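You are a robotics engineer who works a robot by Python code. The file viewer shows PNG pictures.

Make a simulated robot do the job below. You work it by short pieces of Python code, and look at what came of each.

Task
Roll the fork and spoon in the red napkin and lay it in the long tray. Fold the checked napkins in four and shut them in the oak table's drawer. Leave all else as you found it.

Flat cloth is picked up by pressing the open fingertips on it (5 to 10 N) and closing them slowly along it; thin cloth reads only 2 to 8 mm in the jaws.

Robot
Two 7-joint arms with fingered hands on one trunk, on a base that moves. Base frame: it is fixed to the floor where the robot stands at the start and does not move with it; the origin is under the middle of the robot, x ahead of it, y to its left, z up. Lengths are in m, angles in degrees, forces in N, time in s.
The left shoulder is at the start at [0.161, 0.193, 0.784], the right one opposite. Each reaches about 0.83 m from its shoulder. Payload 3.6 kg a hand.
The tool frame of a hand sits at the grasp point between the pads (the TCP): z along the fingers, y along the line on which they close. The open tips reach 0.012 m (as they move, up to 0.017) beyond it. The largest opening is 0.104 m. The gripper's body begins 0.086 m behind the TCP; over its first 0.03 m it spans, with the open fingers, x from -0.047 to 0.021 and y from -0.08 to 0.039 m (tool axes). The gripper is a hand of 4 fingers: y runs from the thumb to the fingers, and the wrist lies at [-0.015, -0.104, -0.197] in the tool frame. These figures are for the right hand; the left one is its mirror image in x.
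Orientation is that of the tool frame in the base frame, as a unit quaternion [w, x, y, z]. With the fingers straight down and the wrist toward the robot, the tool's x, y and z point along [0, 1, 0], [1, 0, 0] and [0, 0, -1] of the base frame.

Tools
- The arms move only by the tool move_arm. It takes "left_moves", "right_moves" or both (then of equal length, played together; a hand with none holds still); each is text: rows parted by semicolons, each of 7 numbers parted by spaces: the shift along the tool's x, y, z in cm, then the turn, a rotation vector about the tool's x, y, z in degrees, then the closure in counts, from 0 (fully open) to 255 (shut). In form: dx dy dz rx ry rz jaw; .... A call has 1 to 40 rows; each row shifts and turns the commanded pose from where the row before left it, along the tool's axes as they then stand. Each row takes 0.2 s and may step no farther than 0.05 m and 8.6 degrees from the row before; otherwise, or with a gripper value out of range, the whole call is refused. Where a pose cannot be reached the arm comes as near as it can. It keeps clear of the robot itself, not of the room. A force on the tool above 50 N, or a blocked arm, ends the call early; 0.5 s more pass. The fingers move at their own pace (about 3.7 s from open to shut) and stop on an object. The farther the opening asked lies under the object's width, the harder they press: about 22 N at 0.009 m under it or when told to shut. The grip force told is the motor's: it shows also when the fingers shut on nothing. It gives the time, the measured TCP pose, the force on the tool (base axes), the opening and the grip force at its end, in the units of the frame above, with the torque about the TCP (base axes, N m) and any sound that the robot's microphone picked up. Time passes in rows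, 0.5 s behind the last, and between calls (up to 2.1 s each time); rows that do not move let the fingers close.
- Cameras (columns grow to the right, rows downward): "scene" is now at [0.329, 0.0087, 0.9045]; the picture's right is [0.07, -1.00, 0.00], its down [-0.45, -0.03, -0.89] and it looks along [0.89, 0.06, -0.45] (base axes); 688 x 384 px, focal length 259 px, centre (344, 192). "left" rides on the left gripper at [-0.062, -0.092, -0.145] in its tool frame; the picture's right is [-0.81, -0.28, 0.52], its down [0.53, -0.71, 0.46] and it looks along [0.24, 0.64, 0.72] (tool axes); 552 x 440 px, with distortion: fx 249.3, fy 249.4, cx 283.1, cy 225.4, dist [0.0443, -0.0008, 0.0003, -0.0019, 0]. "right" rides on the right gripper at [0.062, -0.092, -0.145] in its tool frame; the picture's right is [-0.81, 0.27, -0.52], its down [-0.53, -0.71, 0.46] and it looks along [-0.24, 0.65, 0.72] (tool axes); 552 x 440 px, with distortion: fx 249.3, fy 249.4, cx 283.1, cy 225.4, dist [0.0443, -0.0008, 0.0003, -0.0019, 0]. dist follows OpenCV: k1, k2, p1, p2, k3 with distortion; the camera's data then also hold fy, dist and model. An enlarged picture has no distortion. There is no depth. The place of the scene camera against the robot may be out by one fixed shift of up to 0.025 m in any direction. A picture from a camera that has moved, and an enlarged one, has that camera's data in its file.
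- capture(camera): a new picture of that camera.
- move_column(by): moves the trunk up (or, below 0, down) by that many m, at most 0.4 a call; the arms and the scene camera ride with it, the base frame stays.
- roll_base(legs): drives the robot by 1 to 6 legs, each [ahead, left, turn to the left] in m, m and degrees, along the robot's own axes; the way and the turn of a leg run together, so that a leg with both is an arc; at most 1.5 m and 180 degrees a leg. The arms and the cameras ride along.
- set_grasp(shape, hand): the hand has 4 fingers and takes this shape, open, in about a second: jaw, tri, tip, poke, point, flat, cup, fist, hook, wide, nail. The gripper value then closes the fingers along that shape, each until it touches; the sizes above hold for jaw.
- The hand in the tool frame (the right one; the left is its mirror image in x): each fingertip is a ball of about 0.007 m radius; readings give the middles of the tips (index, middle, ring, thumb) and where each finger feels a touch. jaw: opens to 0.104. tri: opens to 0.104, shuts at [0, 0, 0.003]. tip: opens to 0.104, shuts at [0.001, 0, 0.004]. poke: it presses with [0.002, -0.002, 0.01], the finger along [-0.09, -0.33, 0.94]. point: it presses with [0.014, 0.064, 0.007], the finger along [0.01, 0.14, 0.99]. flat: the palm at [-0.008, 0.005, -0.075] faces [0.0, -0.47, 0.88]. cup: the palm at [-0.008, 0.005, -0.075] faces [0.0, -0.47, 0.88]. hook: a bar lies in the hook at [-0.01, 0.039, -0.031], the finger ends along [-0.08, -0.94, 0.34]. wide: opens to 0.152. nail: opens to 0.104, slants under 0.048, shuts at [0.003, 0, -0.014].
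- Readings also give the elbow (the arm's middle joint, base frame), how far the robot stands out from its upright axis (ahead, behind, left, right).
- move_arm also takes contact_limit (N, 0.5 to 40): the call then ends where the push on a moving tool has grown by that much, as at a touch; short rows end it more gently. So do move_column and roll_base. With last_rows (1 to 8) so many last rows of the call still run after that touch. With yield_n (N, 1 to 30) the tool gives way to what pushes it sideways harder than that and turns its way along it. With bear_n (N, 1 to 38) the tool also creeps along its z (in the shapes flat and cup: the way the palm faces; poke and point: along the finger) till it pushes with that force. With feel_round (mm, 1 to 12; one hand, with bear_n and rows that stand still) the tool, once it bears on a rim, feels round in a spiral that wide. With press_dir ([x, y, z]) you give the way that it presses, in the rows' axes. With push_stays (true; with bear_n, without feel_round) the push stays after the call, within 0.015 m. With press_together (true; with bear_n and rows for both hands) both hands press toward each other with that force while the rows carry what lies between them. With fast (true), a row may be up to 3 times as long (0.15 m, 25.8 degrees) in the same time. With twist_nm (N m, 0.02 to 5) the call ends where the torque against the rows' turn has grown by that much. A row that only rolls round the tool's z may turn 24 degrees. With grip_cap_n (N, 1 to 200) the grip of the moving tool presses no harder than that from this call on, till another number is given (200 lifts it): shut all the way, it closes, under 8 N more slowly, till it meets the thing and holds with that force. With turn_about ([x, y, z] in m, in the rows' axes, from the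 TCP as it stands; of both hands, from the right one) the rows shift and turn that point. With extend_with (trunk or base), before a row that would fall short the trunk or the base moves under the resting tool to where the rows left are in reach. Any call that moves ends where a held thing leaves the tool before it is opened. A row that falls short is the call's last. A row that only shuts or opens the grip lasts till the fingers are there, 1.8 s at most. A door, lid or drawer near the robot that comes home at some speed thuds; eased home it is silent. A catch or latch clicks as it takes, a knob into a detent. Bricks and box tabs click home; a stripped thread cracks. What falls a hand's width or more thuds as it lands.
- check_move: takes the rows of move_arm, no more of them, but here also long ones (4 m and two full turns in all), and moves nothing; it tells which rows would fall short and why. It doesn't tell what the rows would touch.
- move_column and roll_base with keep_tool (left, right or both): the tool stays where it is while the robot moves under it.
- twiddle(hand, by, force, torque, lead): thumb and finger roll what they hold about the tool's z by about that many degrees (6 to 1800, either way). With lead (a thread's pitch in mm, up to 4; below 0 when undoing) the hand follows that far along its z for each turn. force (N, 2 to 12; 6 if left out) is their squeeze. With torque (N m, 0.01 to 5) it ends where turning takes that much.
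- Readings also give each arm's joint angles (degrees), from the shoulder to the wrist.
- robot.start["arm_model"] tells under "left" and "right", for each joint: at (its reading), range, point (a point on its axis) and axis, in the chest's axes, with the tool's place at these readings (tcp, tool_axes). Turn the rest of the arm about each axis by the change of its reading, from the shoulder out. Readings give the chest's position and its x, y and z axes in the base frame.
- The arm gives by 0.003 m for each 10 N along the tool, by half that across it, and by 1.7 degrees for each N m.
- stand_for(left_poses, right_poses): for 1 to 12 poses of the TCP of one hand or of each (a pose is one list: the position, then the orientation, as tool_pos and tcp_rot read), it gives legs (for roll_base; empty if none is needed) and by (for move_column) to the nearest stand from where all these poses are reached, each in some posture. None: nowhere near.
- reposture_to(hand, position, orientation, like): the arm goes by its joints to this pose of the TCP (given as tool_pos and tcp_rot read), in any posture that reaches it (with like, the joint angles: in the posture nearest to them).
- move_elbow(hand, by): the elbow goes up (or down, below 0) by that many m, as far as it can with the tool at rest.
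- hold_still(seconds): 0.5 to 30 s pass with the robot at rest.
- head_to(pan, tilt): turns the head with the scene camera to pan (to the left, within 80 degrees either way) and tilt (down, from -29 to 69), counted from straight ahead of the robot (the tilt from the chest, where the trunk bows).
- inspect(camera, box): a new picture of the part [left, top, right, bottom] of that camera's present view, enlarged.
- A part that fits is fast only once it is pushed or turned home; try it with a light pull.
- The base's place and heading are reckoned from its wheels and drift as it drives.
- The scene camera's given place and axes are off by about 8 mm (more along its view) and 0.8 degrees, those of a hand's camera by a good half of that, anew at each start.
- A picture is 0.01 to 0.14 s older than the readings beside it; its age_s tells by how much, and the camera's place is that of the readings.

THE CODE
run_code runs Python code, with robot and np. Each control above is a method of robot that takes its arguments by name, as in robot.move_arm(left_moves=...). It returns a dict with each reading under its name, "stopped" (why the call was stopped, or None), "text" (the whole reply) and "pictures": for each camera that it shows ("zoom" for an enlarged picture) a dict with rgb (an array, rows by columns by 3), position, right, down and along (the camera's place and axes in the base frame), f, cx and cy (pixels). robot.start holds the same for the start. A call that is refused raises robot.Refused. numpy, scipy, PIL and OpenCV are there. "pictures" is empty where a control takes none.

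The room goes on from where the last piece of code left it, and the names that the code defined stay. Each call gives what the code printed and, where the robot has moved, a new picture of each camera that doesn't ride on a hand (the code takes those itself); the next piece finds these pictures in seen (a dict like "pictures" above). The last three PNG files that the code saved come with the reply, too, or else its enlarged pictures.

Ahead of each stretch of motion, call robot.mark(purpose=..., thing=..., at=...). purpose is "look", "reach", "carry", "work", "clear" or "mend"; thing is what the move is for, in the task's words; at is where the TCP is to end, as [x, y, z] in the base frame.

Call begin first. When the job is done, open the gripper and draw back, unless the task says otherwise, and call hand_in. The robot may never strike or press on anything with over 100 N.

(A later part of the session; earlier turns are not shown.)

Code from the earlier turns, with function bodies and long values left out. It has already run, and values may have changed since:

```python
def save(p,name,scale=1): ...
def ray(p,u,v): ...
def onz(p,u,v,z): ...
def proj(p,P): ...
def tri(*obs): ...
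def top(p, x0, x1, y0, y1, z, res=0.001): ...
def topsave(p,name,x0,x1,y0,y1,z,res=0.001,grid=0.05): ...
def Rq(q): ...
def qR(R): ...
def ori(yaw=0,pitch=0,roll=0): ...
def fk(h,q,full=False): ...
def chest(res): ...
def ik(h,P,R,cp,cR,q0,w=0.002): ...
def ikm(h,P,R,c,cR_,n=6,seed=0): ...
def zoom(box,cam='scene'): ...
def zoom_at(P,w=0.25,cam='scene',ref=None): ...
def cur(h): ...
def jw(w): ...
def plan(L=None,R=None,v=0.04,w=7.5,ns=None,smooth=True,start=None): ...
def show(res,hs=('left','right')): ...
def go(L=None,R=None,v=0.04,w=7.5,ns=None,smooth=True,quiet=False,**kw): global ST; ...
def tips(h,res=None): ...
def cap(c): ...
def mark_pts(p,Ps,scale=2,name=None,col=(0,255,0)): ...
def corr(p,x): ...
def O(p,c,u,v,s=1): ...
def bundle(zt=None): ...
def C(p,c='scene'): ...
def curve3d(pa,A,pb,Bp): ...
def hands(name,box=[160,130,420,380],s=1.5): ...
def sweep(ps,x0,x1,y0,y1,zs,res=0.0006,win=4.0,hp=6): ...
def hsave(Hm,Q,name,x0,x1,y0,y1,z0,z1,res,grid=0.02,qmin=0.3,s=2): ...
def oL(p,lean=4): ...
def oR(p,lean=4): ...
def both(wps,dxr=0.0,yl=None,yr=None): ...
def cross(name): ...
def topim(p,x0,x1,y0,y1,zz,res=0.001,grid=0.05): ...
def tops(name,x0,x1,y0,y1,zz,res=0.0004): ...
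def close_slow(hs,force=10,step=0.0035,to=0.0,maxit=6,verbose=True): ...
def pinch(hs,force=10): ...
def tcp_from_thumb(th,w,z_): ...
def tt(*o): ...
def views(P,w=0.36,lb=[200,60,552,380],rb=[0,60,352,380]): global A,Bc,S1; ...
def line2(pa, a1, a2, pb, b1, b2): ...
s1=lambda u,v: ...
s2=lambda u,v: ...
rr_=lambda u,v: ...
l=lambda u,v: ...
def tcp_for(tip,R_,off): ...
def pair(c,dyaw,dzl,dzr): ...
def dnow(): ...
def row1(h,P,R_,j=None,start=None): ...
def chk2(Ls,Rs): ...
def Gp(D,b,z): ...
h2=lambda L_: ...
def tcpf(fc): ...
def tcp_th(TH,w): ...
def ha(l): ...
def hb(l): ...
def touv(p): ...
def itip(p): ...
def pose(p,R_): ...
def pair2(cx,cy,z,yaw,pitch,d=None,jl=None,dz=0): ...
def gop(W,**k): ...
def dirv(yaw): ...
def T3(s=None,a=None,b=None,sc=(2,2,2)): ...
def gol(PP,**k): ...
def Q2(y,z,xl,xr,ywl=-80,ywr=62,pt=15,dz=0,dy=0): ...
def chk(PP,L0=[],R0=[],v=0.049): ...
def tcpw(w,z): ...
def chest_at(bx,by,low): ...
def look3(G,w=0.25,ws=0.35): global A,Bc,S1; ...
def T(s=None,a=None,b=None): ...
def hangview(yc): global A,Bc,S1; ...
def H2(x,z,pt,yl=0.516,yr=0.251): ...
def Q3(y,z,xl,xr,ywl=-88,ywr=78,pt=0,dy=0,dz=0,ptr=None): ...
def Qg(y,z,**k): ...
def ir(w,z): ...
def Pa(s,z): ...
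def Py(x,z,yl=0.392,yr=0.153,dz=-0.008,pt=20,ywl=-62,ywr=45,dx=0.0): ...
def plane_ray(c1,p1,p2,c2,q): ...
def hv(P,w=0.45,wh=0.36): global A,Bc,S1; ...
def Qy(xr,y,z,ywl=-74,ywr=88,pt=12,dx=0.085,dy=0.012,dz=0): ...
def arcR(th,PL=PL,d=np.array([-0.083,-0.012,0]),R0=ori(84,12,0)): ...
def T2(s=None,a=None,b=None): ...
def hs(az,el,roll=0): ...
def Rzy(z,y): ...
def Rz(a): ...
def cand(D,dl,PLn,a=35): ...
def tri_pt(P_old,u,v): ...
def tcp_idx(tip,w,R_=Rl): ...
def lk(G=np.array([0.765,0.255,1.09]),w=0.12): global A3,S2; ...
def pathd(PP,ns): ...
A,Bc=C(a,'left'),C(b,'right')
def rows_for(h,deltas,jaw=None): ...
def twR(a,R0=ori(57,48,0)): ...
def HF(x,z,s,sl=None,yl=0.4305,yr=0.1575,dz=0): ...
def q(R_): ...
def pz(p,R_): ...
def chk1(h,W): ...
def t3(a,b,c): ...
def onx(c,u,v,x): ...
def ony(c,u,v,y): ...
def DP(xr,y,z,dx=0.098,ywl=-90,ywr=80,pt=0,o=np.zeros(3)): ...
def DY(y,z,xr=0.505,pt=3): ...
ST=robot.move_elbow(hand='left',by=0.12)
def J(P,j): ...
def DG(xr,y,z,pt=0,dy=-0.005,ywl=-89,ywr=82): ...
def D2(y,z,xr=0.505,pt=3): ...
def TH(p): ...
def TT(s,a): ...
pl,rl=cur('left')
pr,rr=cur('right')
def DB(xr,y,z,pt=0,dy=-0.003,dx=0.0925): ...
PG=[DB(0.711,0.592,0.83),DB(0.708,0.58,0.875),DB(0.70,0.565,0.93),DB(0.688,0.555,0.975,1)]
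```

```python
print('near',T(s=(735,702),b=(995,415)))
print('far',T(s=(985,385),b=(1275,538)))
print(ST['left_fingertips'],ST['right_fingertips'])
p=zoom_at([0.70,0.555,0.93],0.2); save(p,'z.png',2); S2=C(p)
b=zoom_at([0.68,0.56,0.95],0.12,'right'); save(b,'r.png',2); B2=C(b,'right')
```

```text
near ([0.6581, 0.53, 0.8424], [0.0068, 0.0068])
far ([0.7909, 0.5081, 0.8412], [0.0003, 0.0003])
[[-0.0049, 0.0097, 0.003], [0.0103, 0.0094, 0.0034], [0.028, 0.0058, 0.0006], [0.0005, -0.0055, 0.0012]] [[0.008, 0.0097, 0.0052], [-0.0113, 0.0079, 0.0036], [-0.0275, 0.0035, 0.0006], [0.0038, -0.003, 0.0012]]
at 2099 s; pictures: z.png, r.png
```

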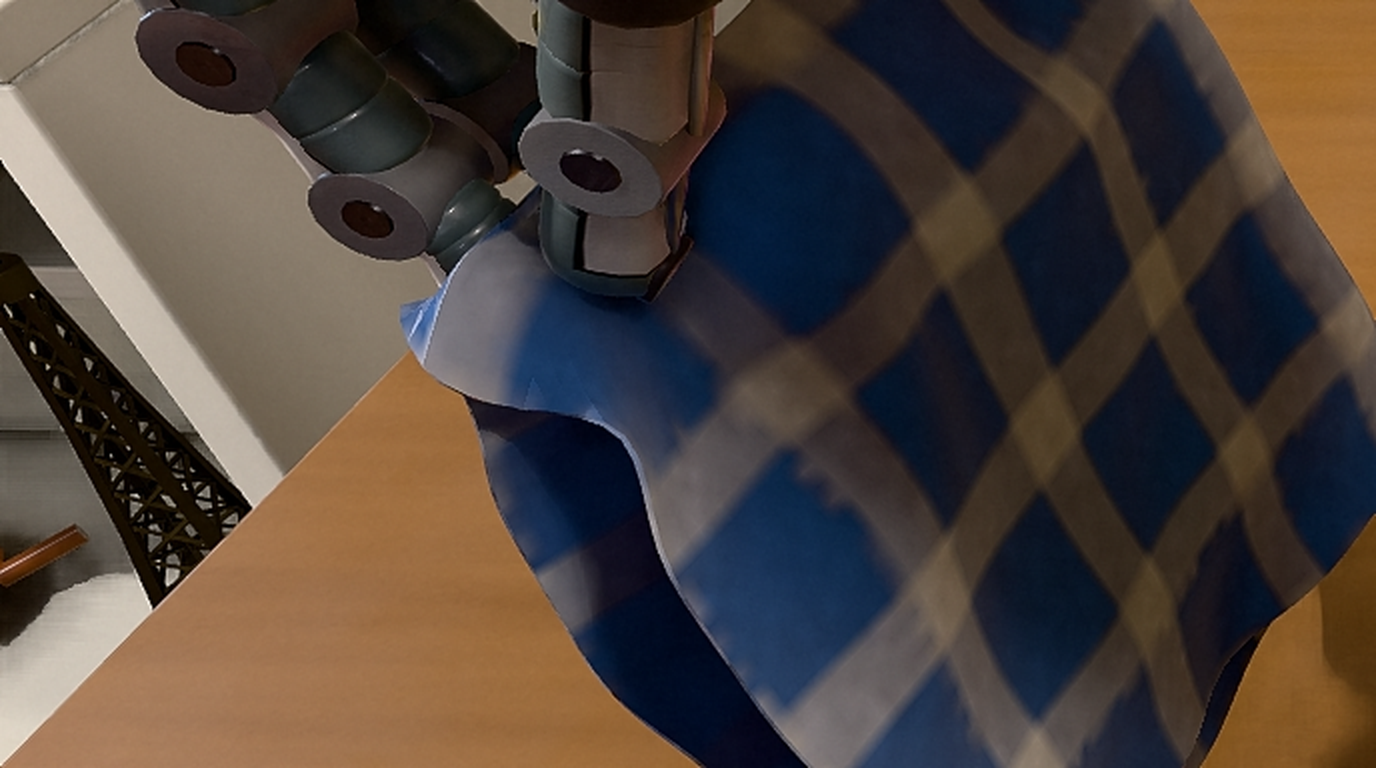

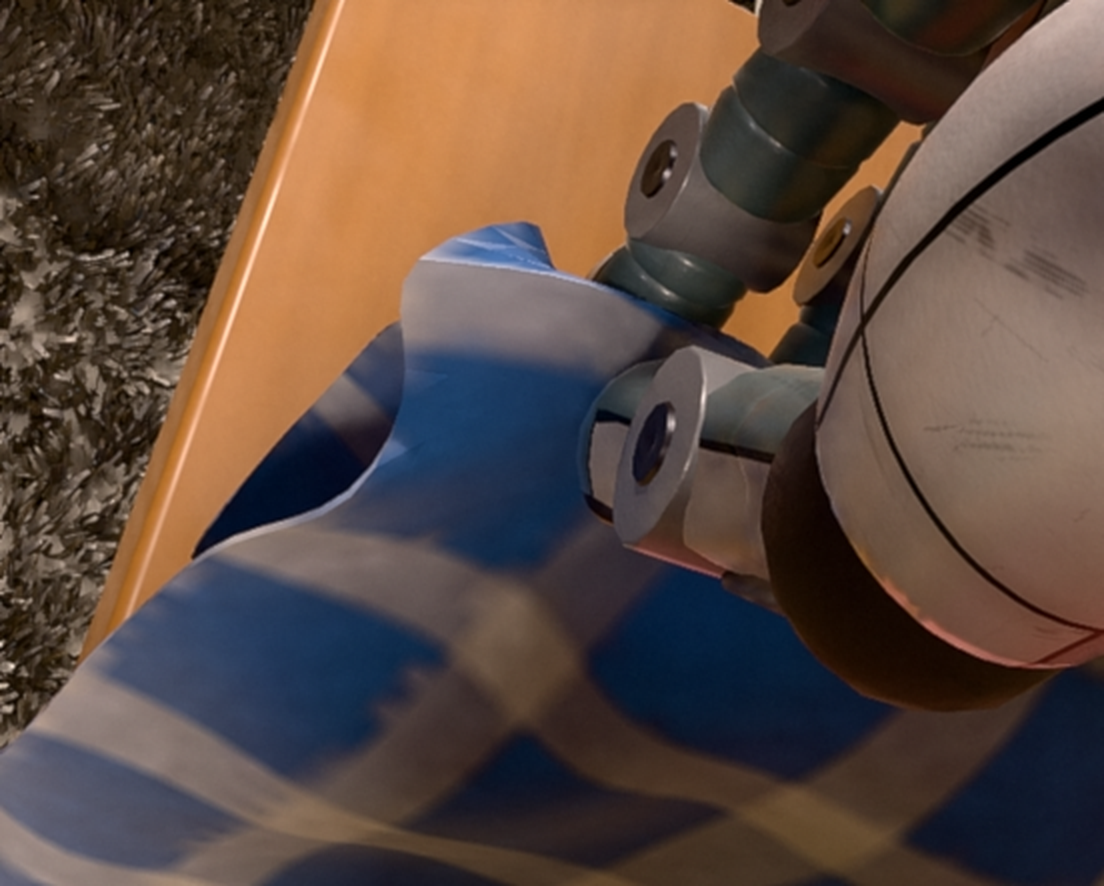

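```python
k=dict(dx=0.092)
PG=[DB(0.60,0.575,0.975,2,**k),DB(0.522,0.60,0.962,3,dy=0,**k),DB(0.507,0.61,0.93,3,dy=0.002,**k),DB(0.507,0.61,0.872,3,dy=0.002,**k)]
print(chk(PG))
r=gol(PG,ns=[5,5,3,5])
print(ST['left_elbow'],ST['right_elbow'])
hv([0.555,0.60,0.80],0.45,0.30)
```

```text
every row is in reach
t 2103.3 stopped: None
left [0.5988, 0.6108, 0.8714] ypr [-89.    4.2  -0. ] F [-1.5, 0.1, 0.9] w 0.0064 g 20.0 q [83, 82, -45, 105, 125, -81, -71]
right [0.5067, 0.6097, 0.8711] ypr [82.   2.8 -0.3] F [2.4, -1.1, 0.0] w 0.0027 g 20.2 q [129, -14, -94, 95, 71, -51, 37]
  > left joints allow a turn about the tool's z of: [130.0, -80.0]
  > right joints allow a turn about the tool's z of: [30.0, -50.0]
  > stops so far: 1, the hardest at 62 N
[0.331, 0.797, 1.038] [0.577, 0.216, 1.086]
at 2104 s; pictures: scene, z.png, h.png
```

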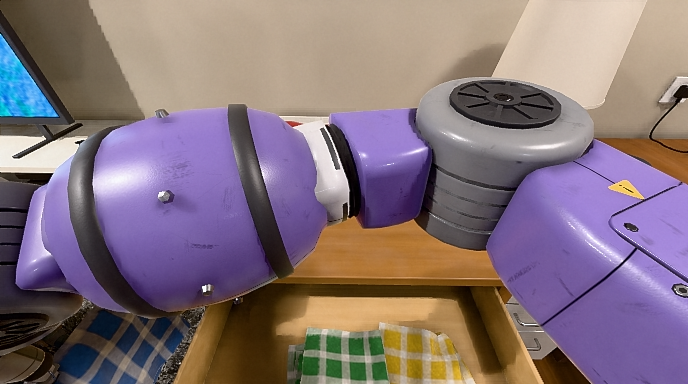

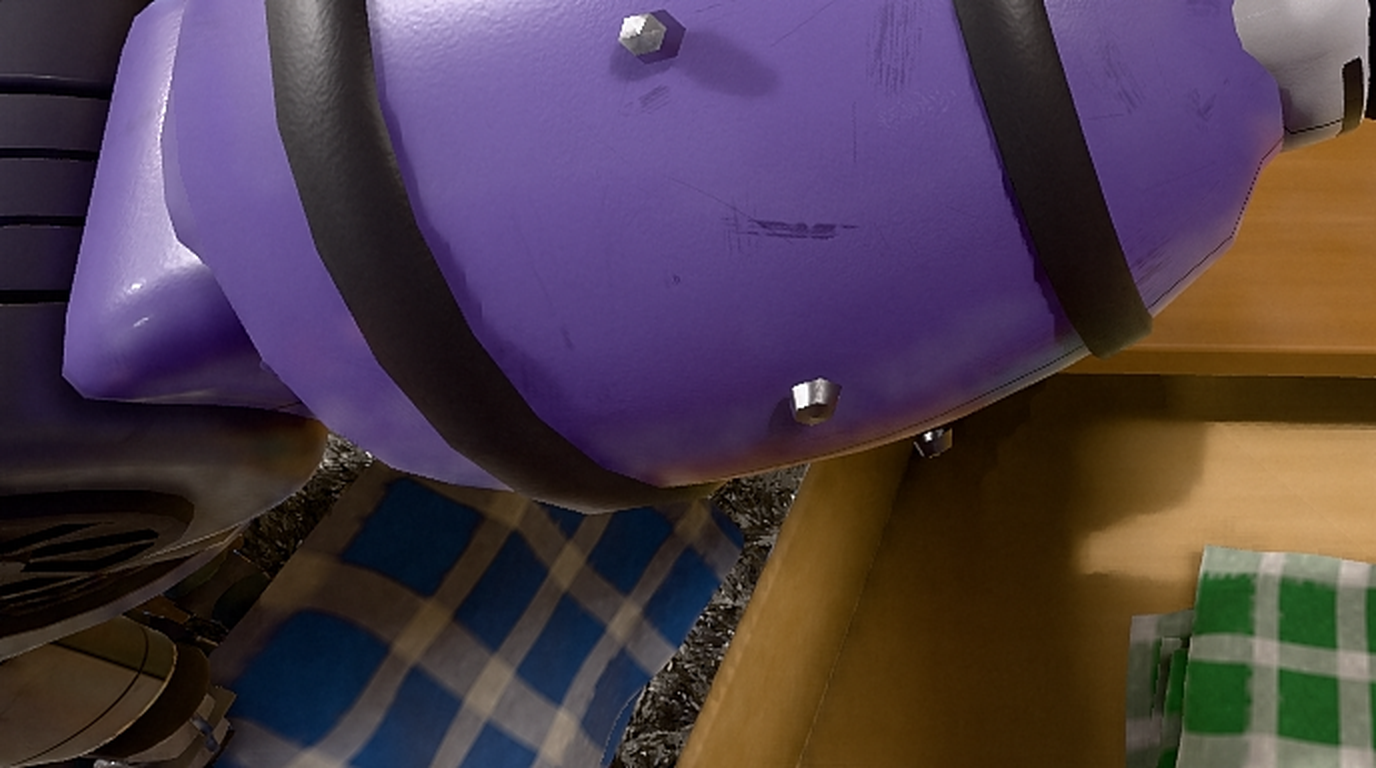

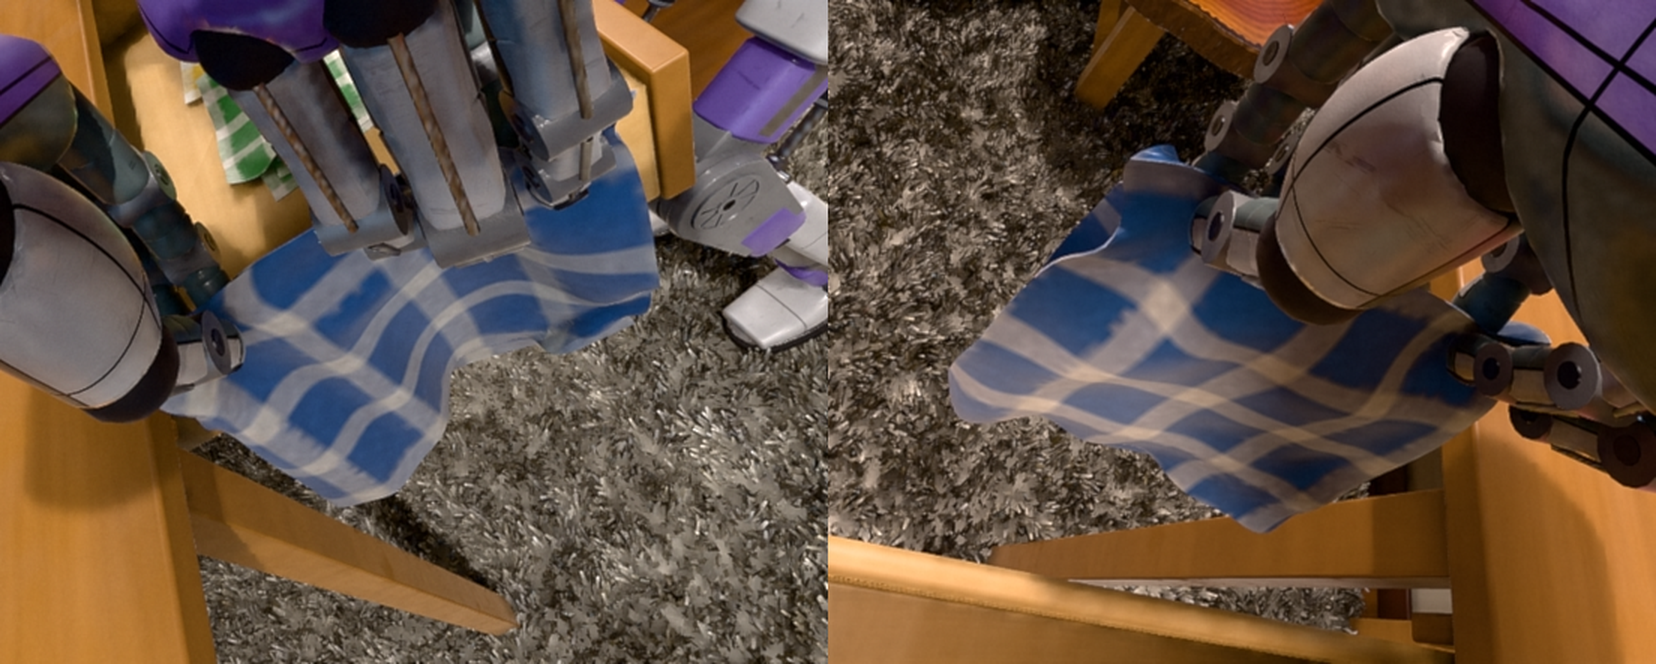

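```python
robot.mark(purpose='carry',thing='blue checked napkin',at=[0.507,0.35,0.718])
def D3(y,z,xr=0.507): return DB(xr,y,z,3,dy=0.002,dx=0.091)
PG=[D3(0.548,0.86),D3(0.51,0.852),D3(0.45,0.818)]
print(chk(PG+[D3(0.39,0.752),D3(0.355,0.73),D3(0.345,0.718)]))
r=gol(PG,ns=[4,2,4])
print(ST['left_elbow'],ST['right_elbow'])
hv([0.55,0.50,0.78],0.45,0.34)
```

```text
every row is in reach
t 2106.1 stopped: None
left [0.5987, 0.4517, 0.8179] ypr [-88.8   4.   -0.2] F [-1.4, 0.4, 0.7] w 0.0064 g 19.4 q [82, 64, -51, 121, 103, -68, -45]
right [0.5069, 0.4499, 0.8179] ypr [82.   3.   0.2] F [1.9, -0.8, -0.2] w 0.0027 g 19.8 q [121, 15, -98, 126, 56, -52, 41]
  > left joints allow a turn about the tool's z of: [160.0, -60.0]
  > right joints allow a turn about the tool's z of: [120.0, -100.0]
  > stops so far: 1, the hardest at 62 N
[0.399, 0.764, 0.973] [0.594, 0.06, 1.038]
at 2106 s; pictures: scene, z.png, h.png
```

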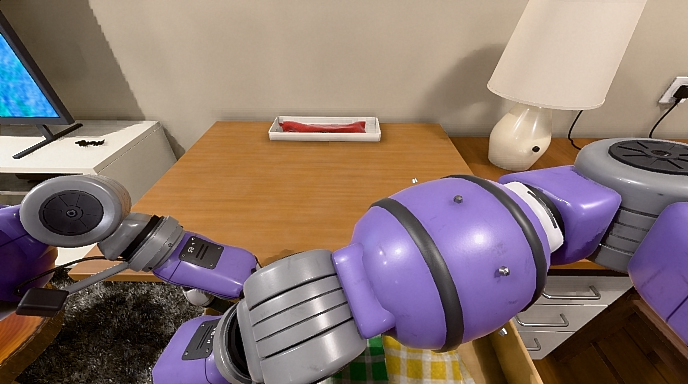

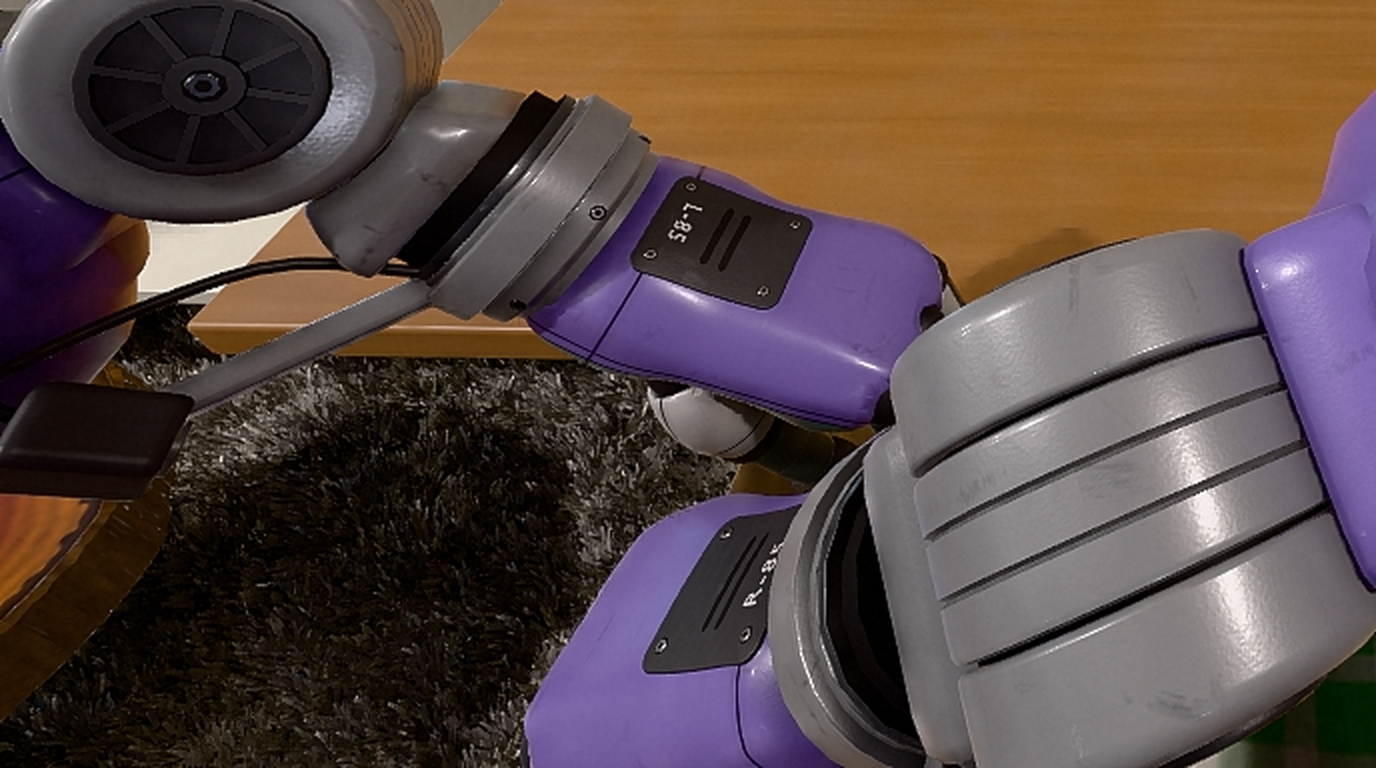

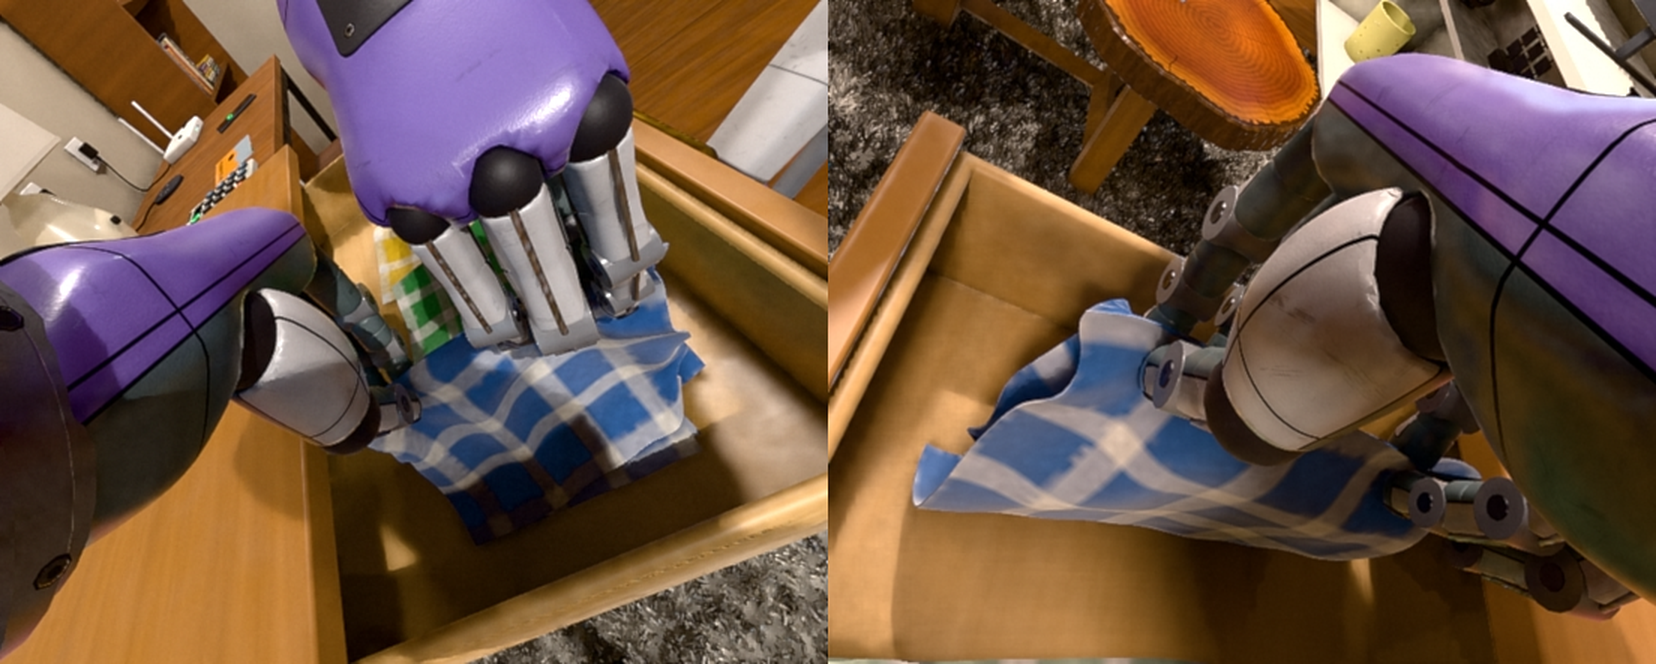

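```python
a=zoom_at([0.55,0.47,0.71],0.24,'left'); save(a,'l.png',2); A2=C(a,'left')
b=zoom_at([0.52,0.45,0.72],0.24,'right'); save(b,'r.png',2); B2=C(b,'right')
for n,uv in [('hem far',(478,545)),('hem mid',(600,495)),('hem near',(698,448)),('x',(703,372)),('top hem',(620,465))]:
    print(n,[onz(A,uv[0]/1.5,uv[1]/1.5,z).round(3) for z in (0.692,0.71)])
for n,uv in [('c',(928,446)),('c2',(915,505)),('c3',(970,432))]:
    print(n,[onz(Bc,(uv[0]-828)/1.5,uv[1]/1.5,z).round(3) for z in (0.692,0.71)])
print(T(a=(703,372),b=(928,446)),T(a=(698,448),b=(970,432)),T(a=(690,335),b=(915,505)))
```

```text
hem far [array([0.633, 0.485, 0.692]), array([0.626, 0.49 , 0.71 ])]
hem mid [array([0.553, 0.488, 0.692]), array([0.552, 0.493, 0.71 ])]
hem near [array([0.496, 0.486, 0.692]), array([0.499, 0.491, 0.71 ])]
x [array([0.468, 0.451, 0.692]), array([0.473, 0.459, 0.71 ])]
top hem [array([0.535, 0.478, 0.692]), array([0.535, 0.483, 0.71 ])]
c [array([0.465, 0.453, 0.692]), array([0.463, 0.446, 0.71 ])]
c2 [array([0.469, 0.431, 0.692]), array([0.467, 0.426, 0.71 ])]
c3 [array([0.479, 0.463, 0.692]), array([0.476, 0.456, 0.71 ])]
([0.4665, 0.4519, 0.6917], [0.0016, 0.0016]) ([0.4876, 0.4769, 0.6522], [0.0032, 0.0032]) ([0.4644, 0.4302, 0.7005], [0.0038, 0.0038])
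at 2106 s; pictures: l.png, r.png
```

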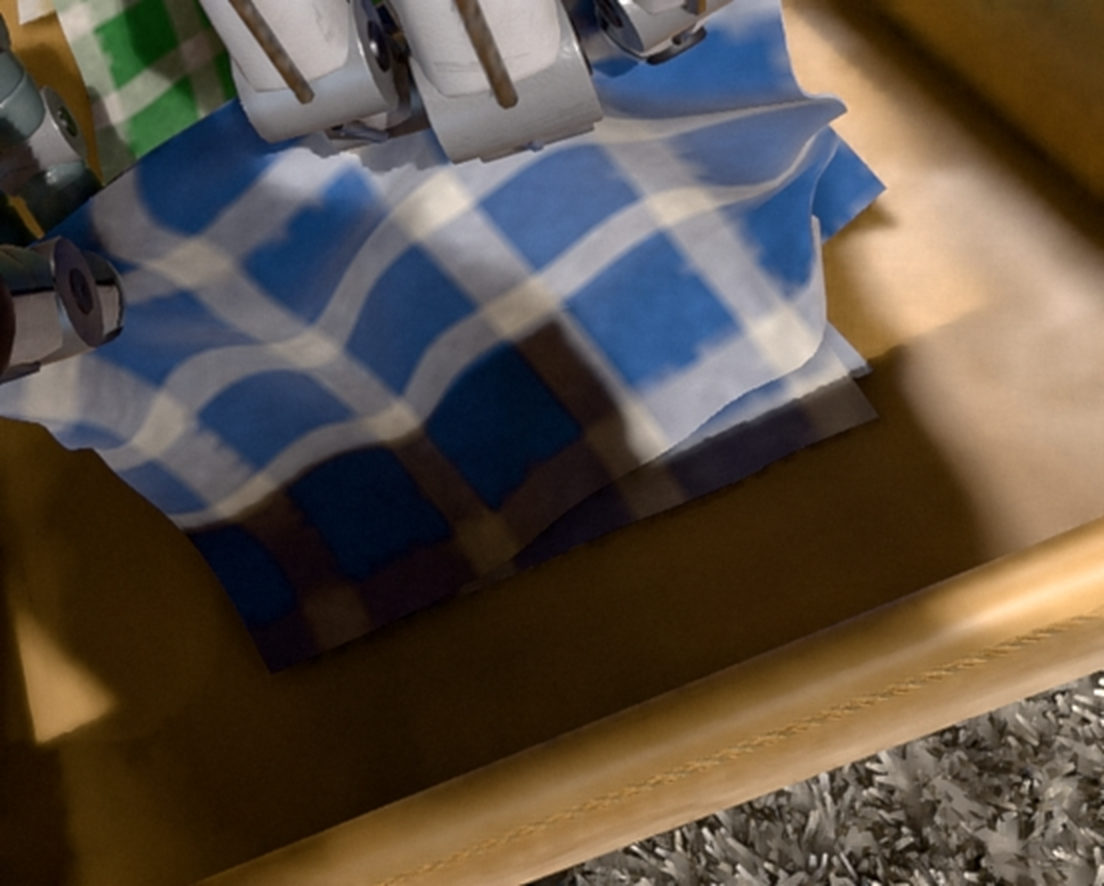

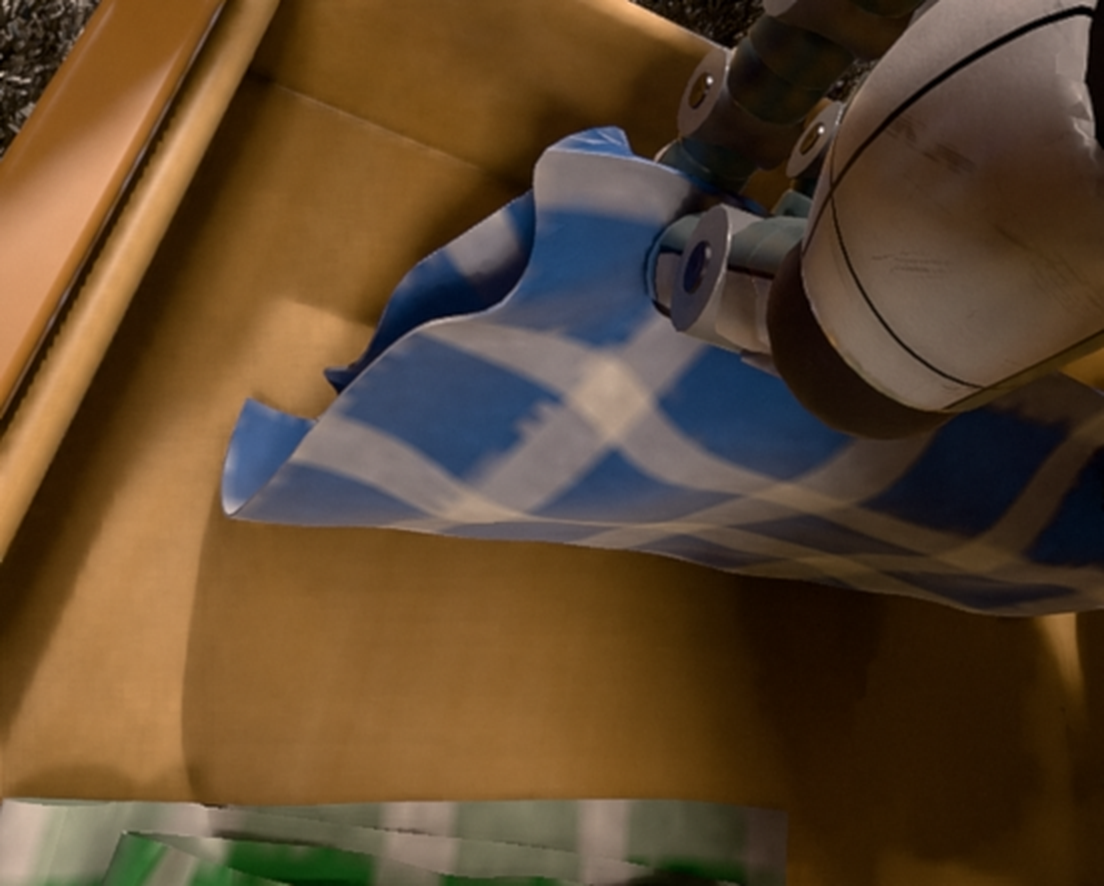

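```python
PG=[D3(0.42,0.797),D3(0.39,0.77),D3(0.365,0.74),D3(0.352,0.722)]
r=gol(PG,ns=[3,3,3,3])
print(ST['left_elbow'],ST['right_elbow'])
hv([0.55,0.42,0.70],0.40,0.34)
```

```text
t 2109.2 stopped: None
left [0.5985, 0.3542, 0.7225] ypr [-88.8   4.1  -0.2] F [-0.5, 0.2, 1.1] w 0.0064 g 19.8 q [78, 48, -63, 116, 82, -59, -36]
right [0.5079, 0.3522, 0.7218] ypr [82.   3.1 -0.2] F [1.0, -1.2, 0.5] w 0.0027 g 19.8 q [110, 34, -110, 132, 40, -43, 34]
  > left joints allow a turn about the tool's z of: [180.0, -80.0]
  > right joints allow a turn about the tool's z of: [80.0, -20.0]
  > stops so far: 1, the hardest at 62 N
[0.441, 0.706, 0.907] [0.551, -0.041, 0.984]
at 2109 s; pictures: scene, z.png, h.png
```

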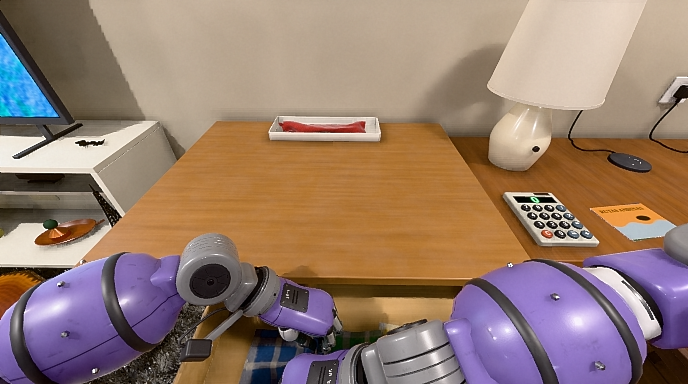

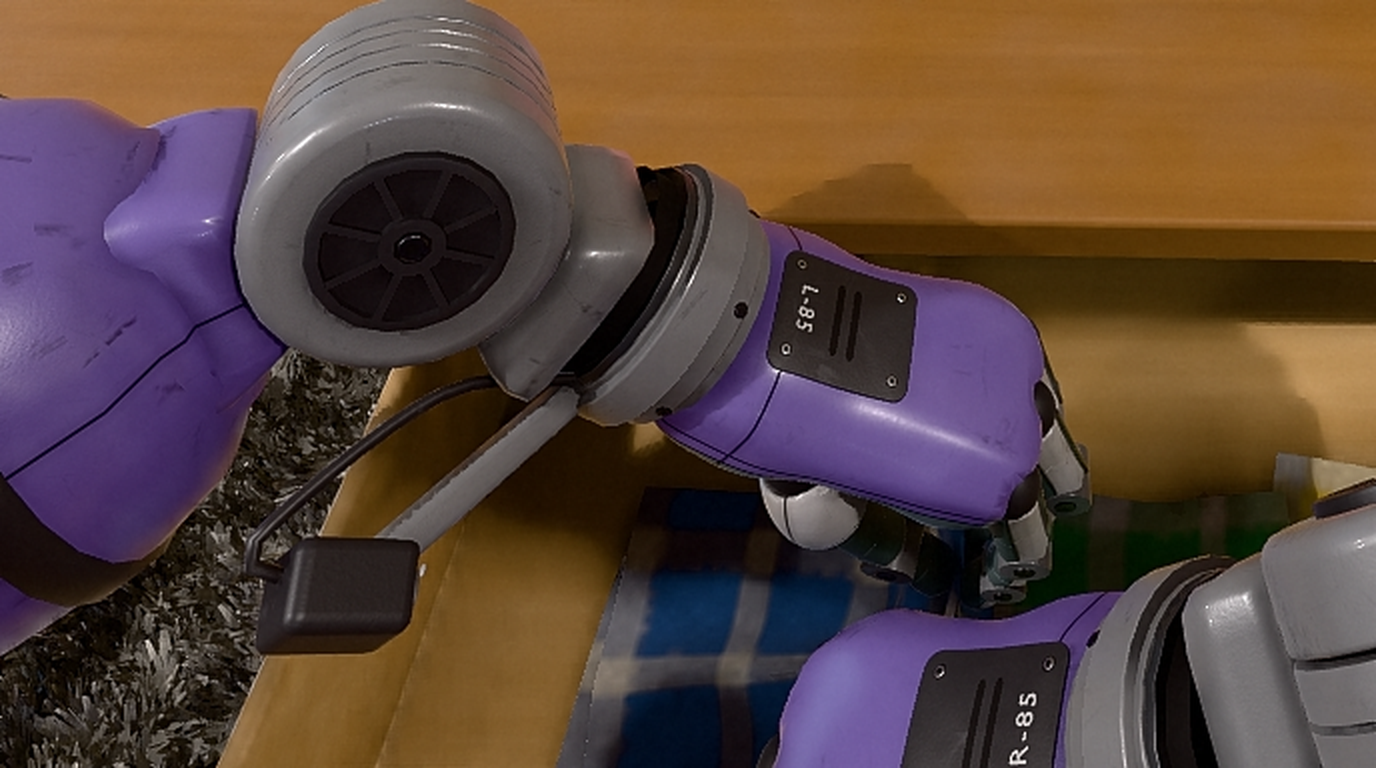

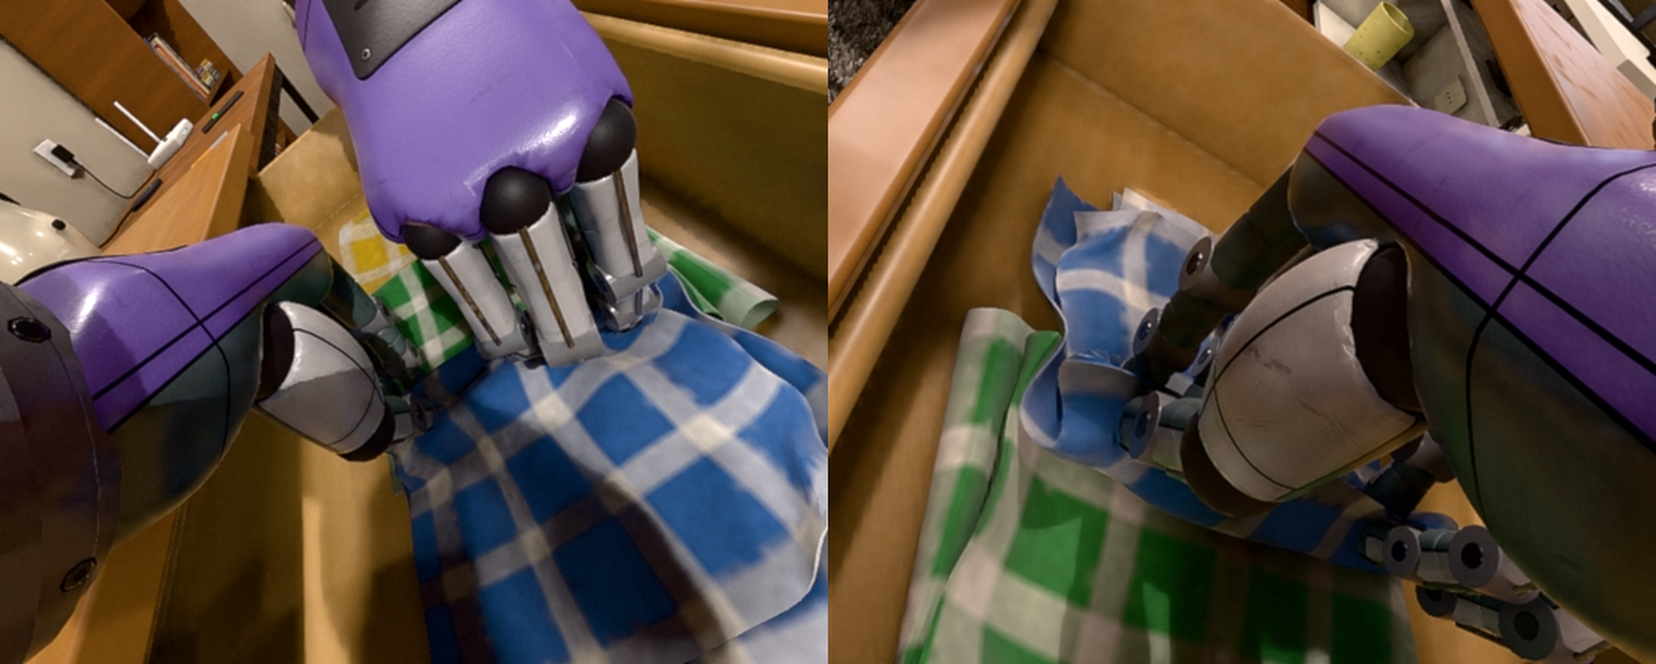

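```python
robot.mark(purpose='clear',thing='blue checked napkin',at=[0.53,0.33,0.80])
j=jw(0.028)
PP=[J(D3(0.349,0.719),jw(0.012)),J(D3(0.343,0.721),j),J(D3(0.343,0.723),j),J(D3(0.343,0.745),j),
    (((0.607,0.365,0.785),ori(-89,3.9,0),j),((0.513,0.345,0.77),ori(82,3,0),j))]
print(chk(PP))
r=gol(PP,ns=[2,3,2,3,3])
print(ST['left_elbow'],ST['right_elbow'])
hv([0.55,0.41,0.70],0.40,0.32)
```

```text
every row is in reach
t 2112.3 stopped: None
left [0.6073, 0.3645, 0.7847] ypr [-88.9   3.6  -0. ] F [0.0, 0.1, 0.7] w 0.0279 g 0.2 q [84, 49, -58, 120, 88, -66, -32]
right [0.5117, 0.3449, 0.77] ypr [82.   3.   0.2] F [0.2, -1.1, 0.2] w 0.0267 g 0.0 q [119, 36, -108, 136, 50, -43, 33]
  > left joints allow a turn about the tool's z of: [170.0, -90.0]
  > right joints allow a turn about the tool's z of: [30.0, -20.0]
  > stops so far: 1, the hardest at 62 N
[0.453, 0.714, 0.93] [0.556, -0.05, 1.025]
at 2112 s; pictures: scene, z.png, h.png
```

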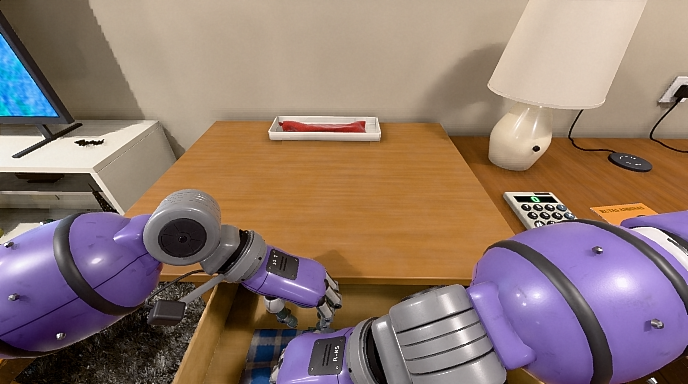

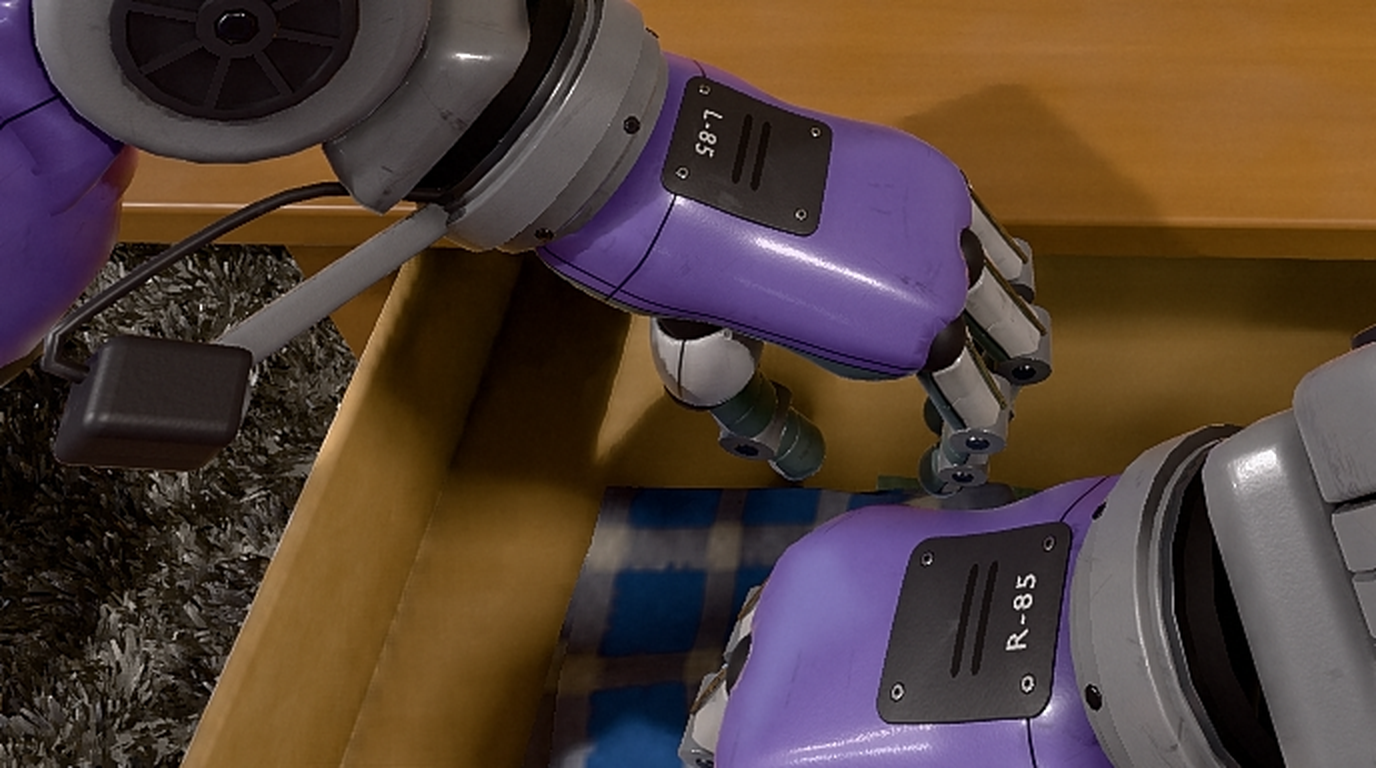

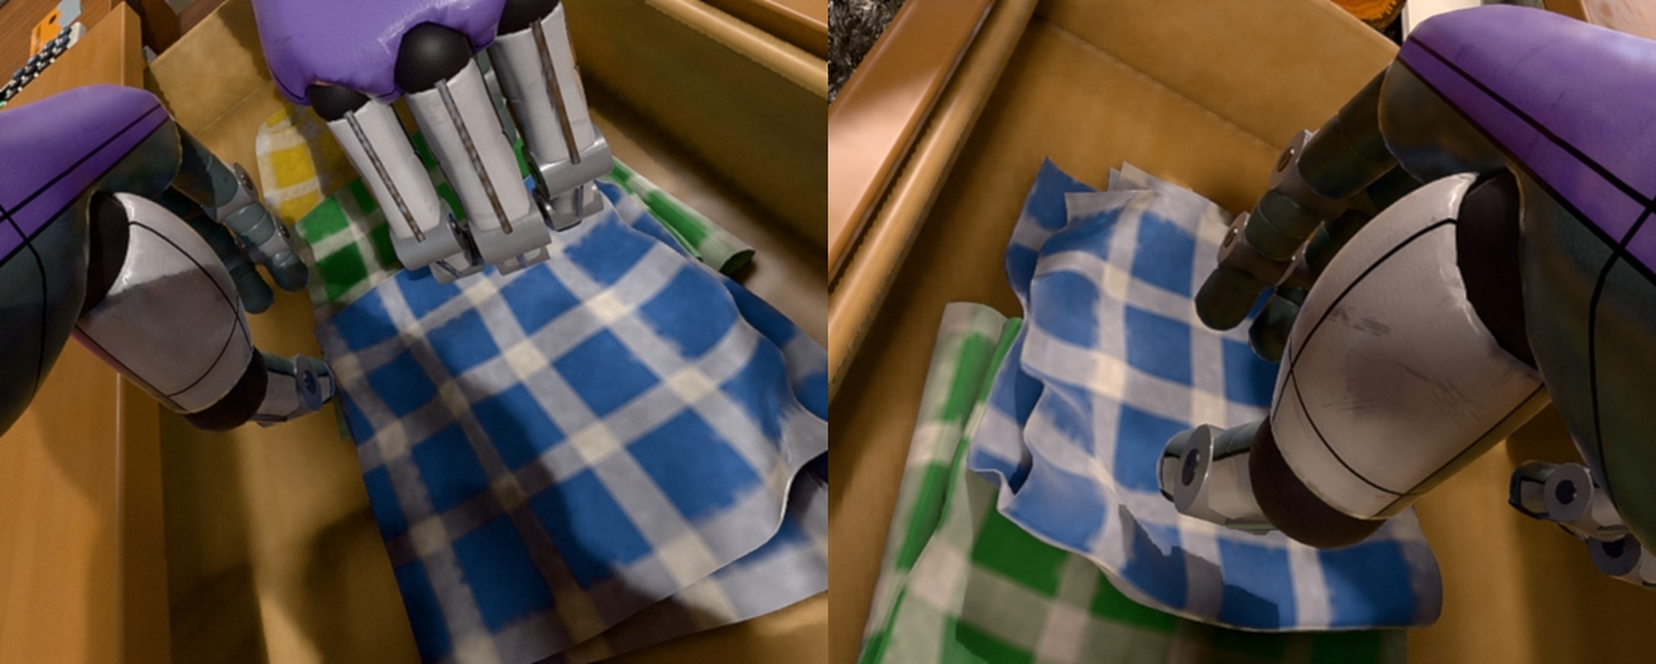

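```python
robot.mark(purpose='clear',thing='checked napkins in the drawer',at=[0.66,0.32,0.88])
PP=[(((0.612,0.45,0.85),ori(-75,5,0),j),((0.555,0.34,0.82),ori(78,5,0),j)),
    (((0.63,0.66,0.90),ori(-35,15,0),j),((0.67,0.32,0.88),ori(50,15,0),jw(0.032)))]
print(chk(PP))
r=gol(PP,ns=[3,7])
print(ST['left_elbow'],ST['right_elbow'])
ST=robot.head_to(pan=0,tilt=55)
p=zoom_at([0.55,0.29,0.70],0.56); save(p,'z.png',2); S1=C(p)
```

```text
every row is in reach
t 2114.9 stopped: None
left [0.6307, 0.6608, 0.9006] ypr [-35.2  15.    0.3] F [0.3, 0.1, 0.7] w 0.0279 g 0.0 q [80, 108, -54, 118, 132, -32, -44]
right [0.671, 0.3201, 0.8802] ypr [49.9 15.1 -0. ] F [0.2, -1.0, 0.3] w 0.0316 g 0.1 q [125, 45, -94, 129, 50, -47, 52]
  > left joints allow a turn about the tool's z of: [170.0, -20.0]
  > right joints allow a turn about the tool's z of: [120.0, -20.0]
  > stops so far: 1, the hardest at 62 N
[0.233, 0.793, 1.124] [0.531, -0.09, 1.061]
at 2116 s; pictures: scene, z.png
```

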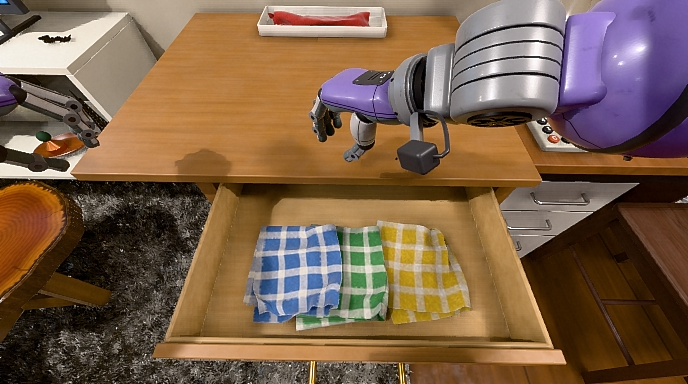

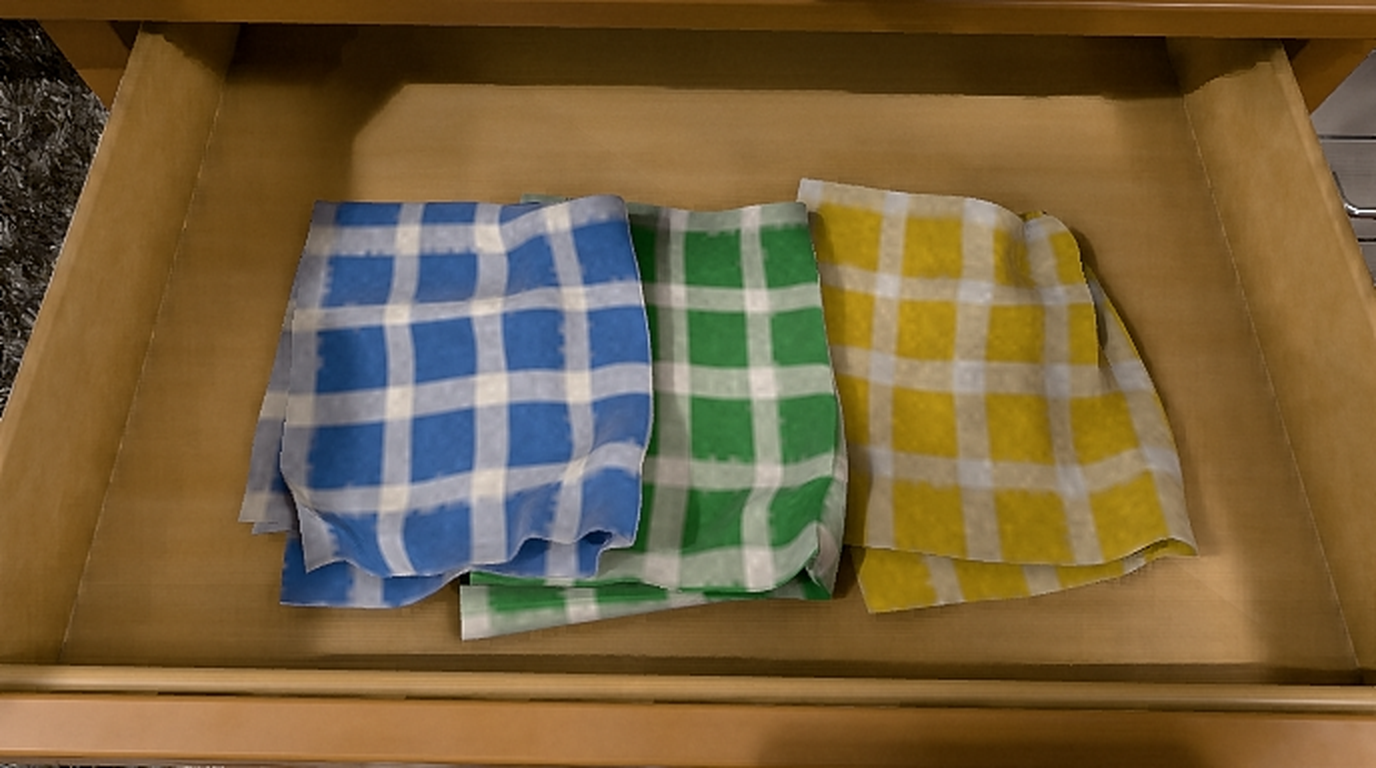

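```python
topsave(p,'t.png',0.42,0.68,0.04,0.54,0.697,0.0004)
for n,uv in [('b1',(240,521)),('b2',(252,533)),('b3',(307,568)),('b4',(281,603)),('b far',(316,201)),('b foldfar',(622,197)),('b foldnear',(635,545)),
             ('g near',(461,638)),('g top',(524,196)),('g foldfar',(805,204)),('g foldnear',(835,597)),('y far',(803,179)),('y near',(868,612)),('y foldnear',(1197,554)),('y foldfar',(1050,214))]:
    print(n,onz(S1,uv[0]/2,uv[1]/2,0.697).round(3))
q=zoom_at([0.55,0.42,0.70],0.26); save(q,'z.png',2)
r_=robot.inspect(camera='scene',box=[245,0,400,50])['pictures']['zoom']; save(r_,'r.png',2)
```

```text
b1 [0.493 0.47  0.697]
b2 [0.488 0.464 0.697]
b3 [0.476 0.44  0.697]
b4 [0.464 0.447 0.697]
b far [0.632 0.468 0.697]
b foldfar [0.637 0.326 0.697]
b foldnear [0.487 0.315 0.697]
g near [0.454 0.378 0.697]
g top [0.636 0.372 0.697]
g foldfar [0.635 0.241 0.697]
g foldnear [0.47  0.239 0.697]
y far [0.648 0.241 0.697]
y near [0.465 0.227 0.697]
y foldnear [0.488 0.099 0.697]
y foldfar [0.632 0.128 0.697]
at 2116 s; pictures: t.png, z.png, r.png
```

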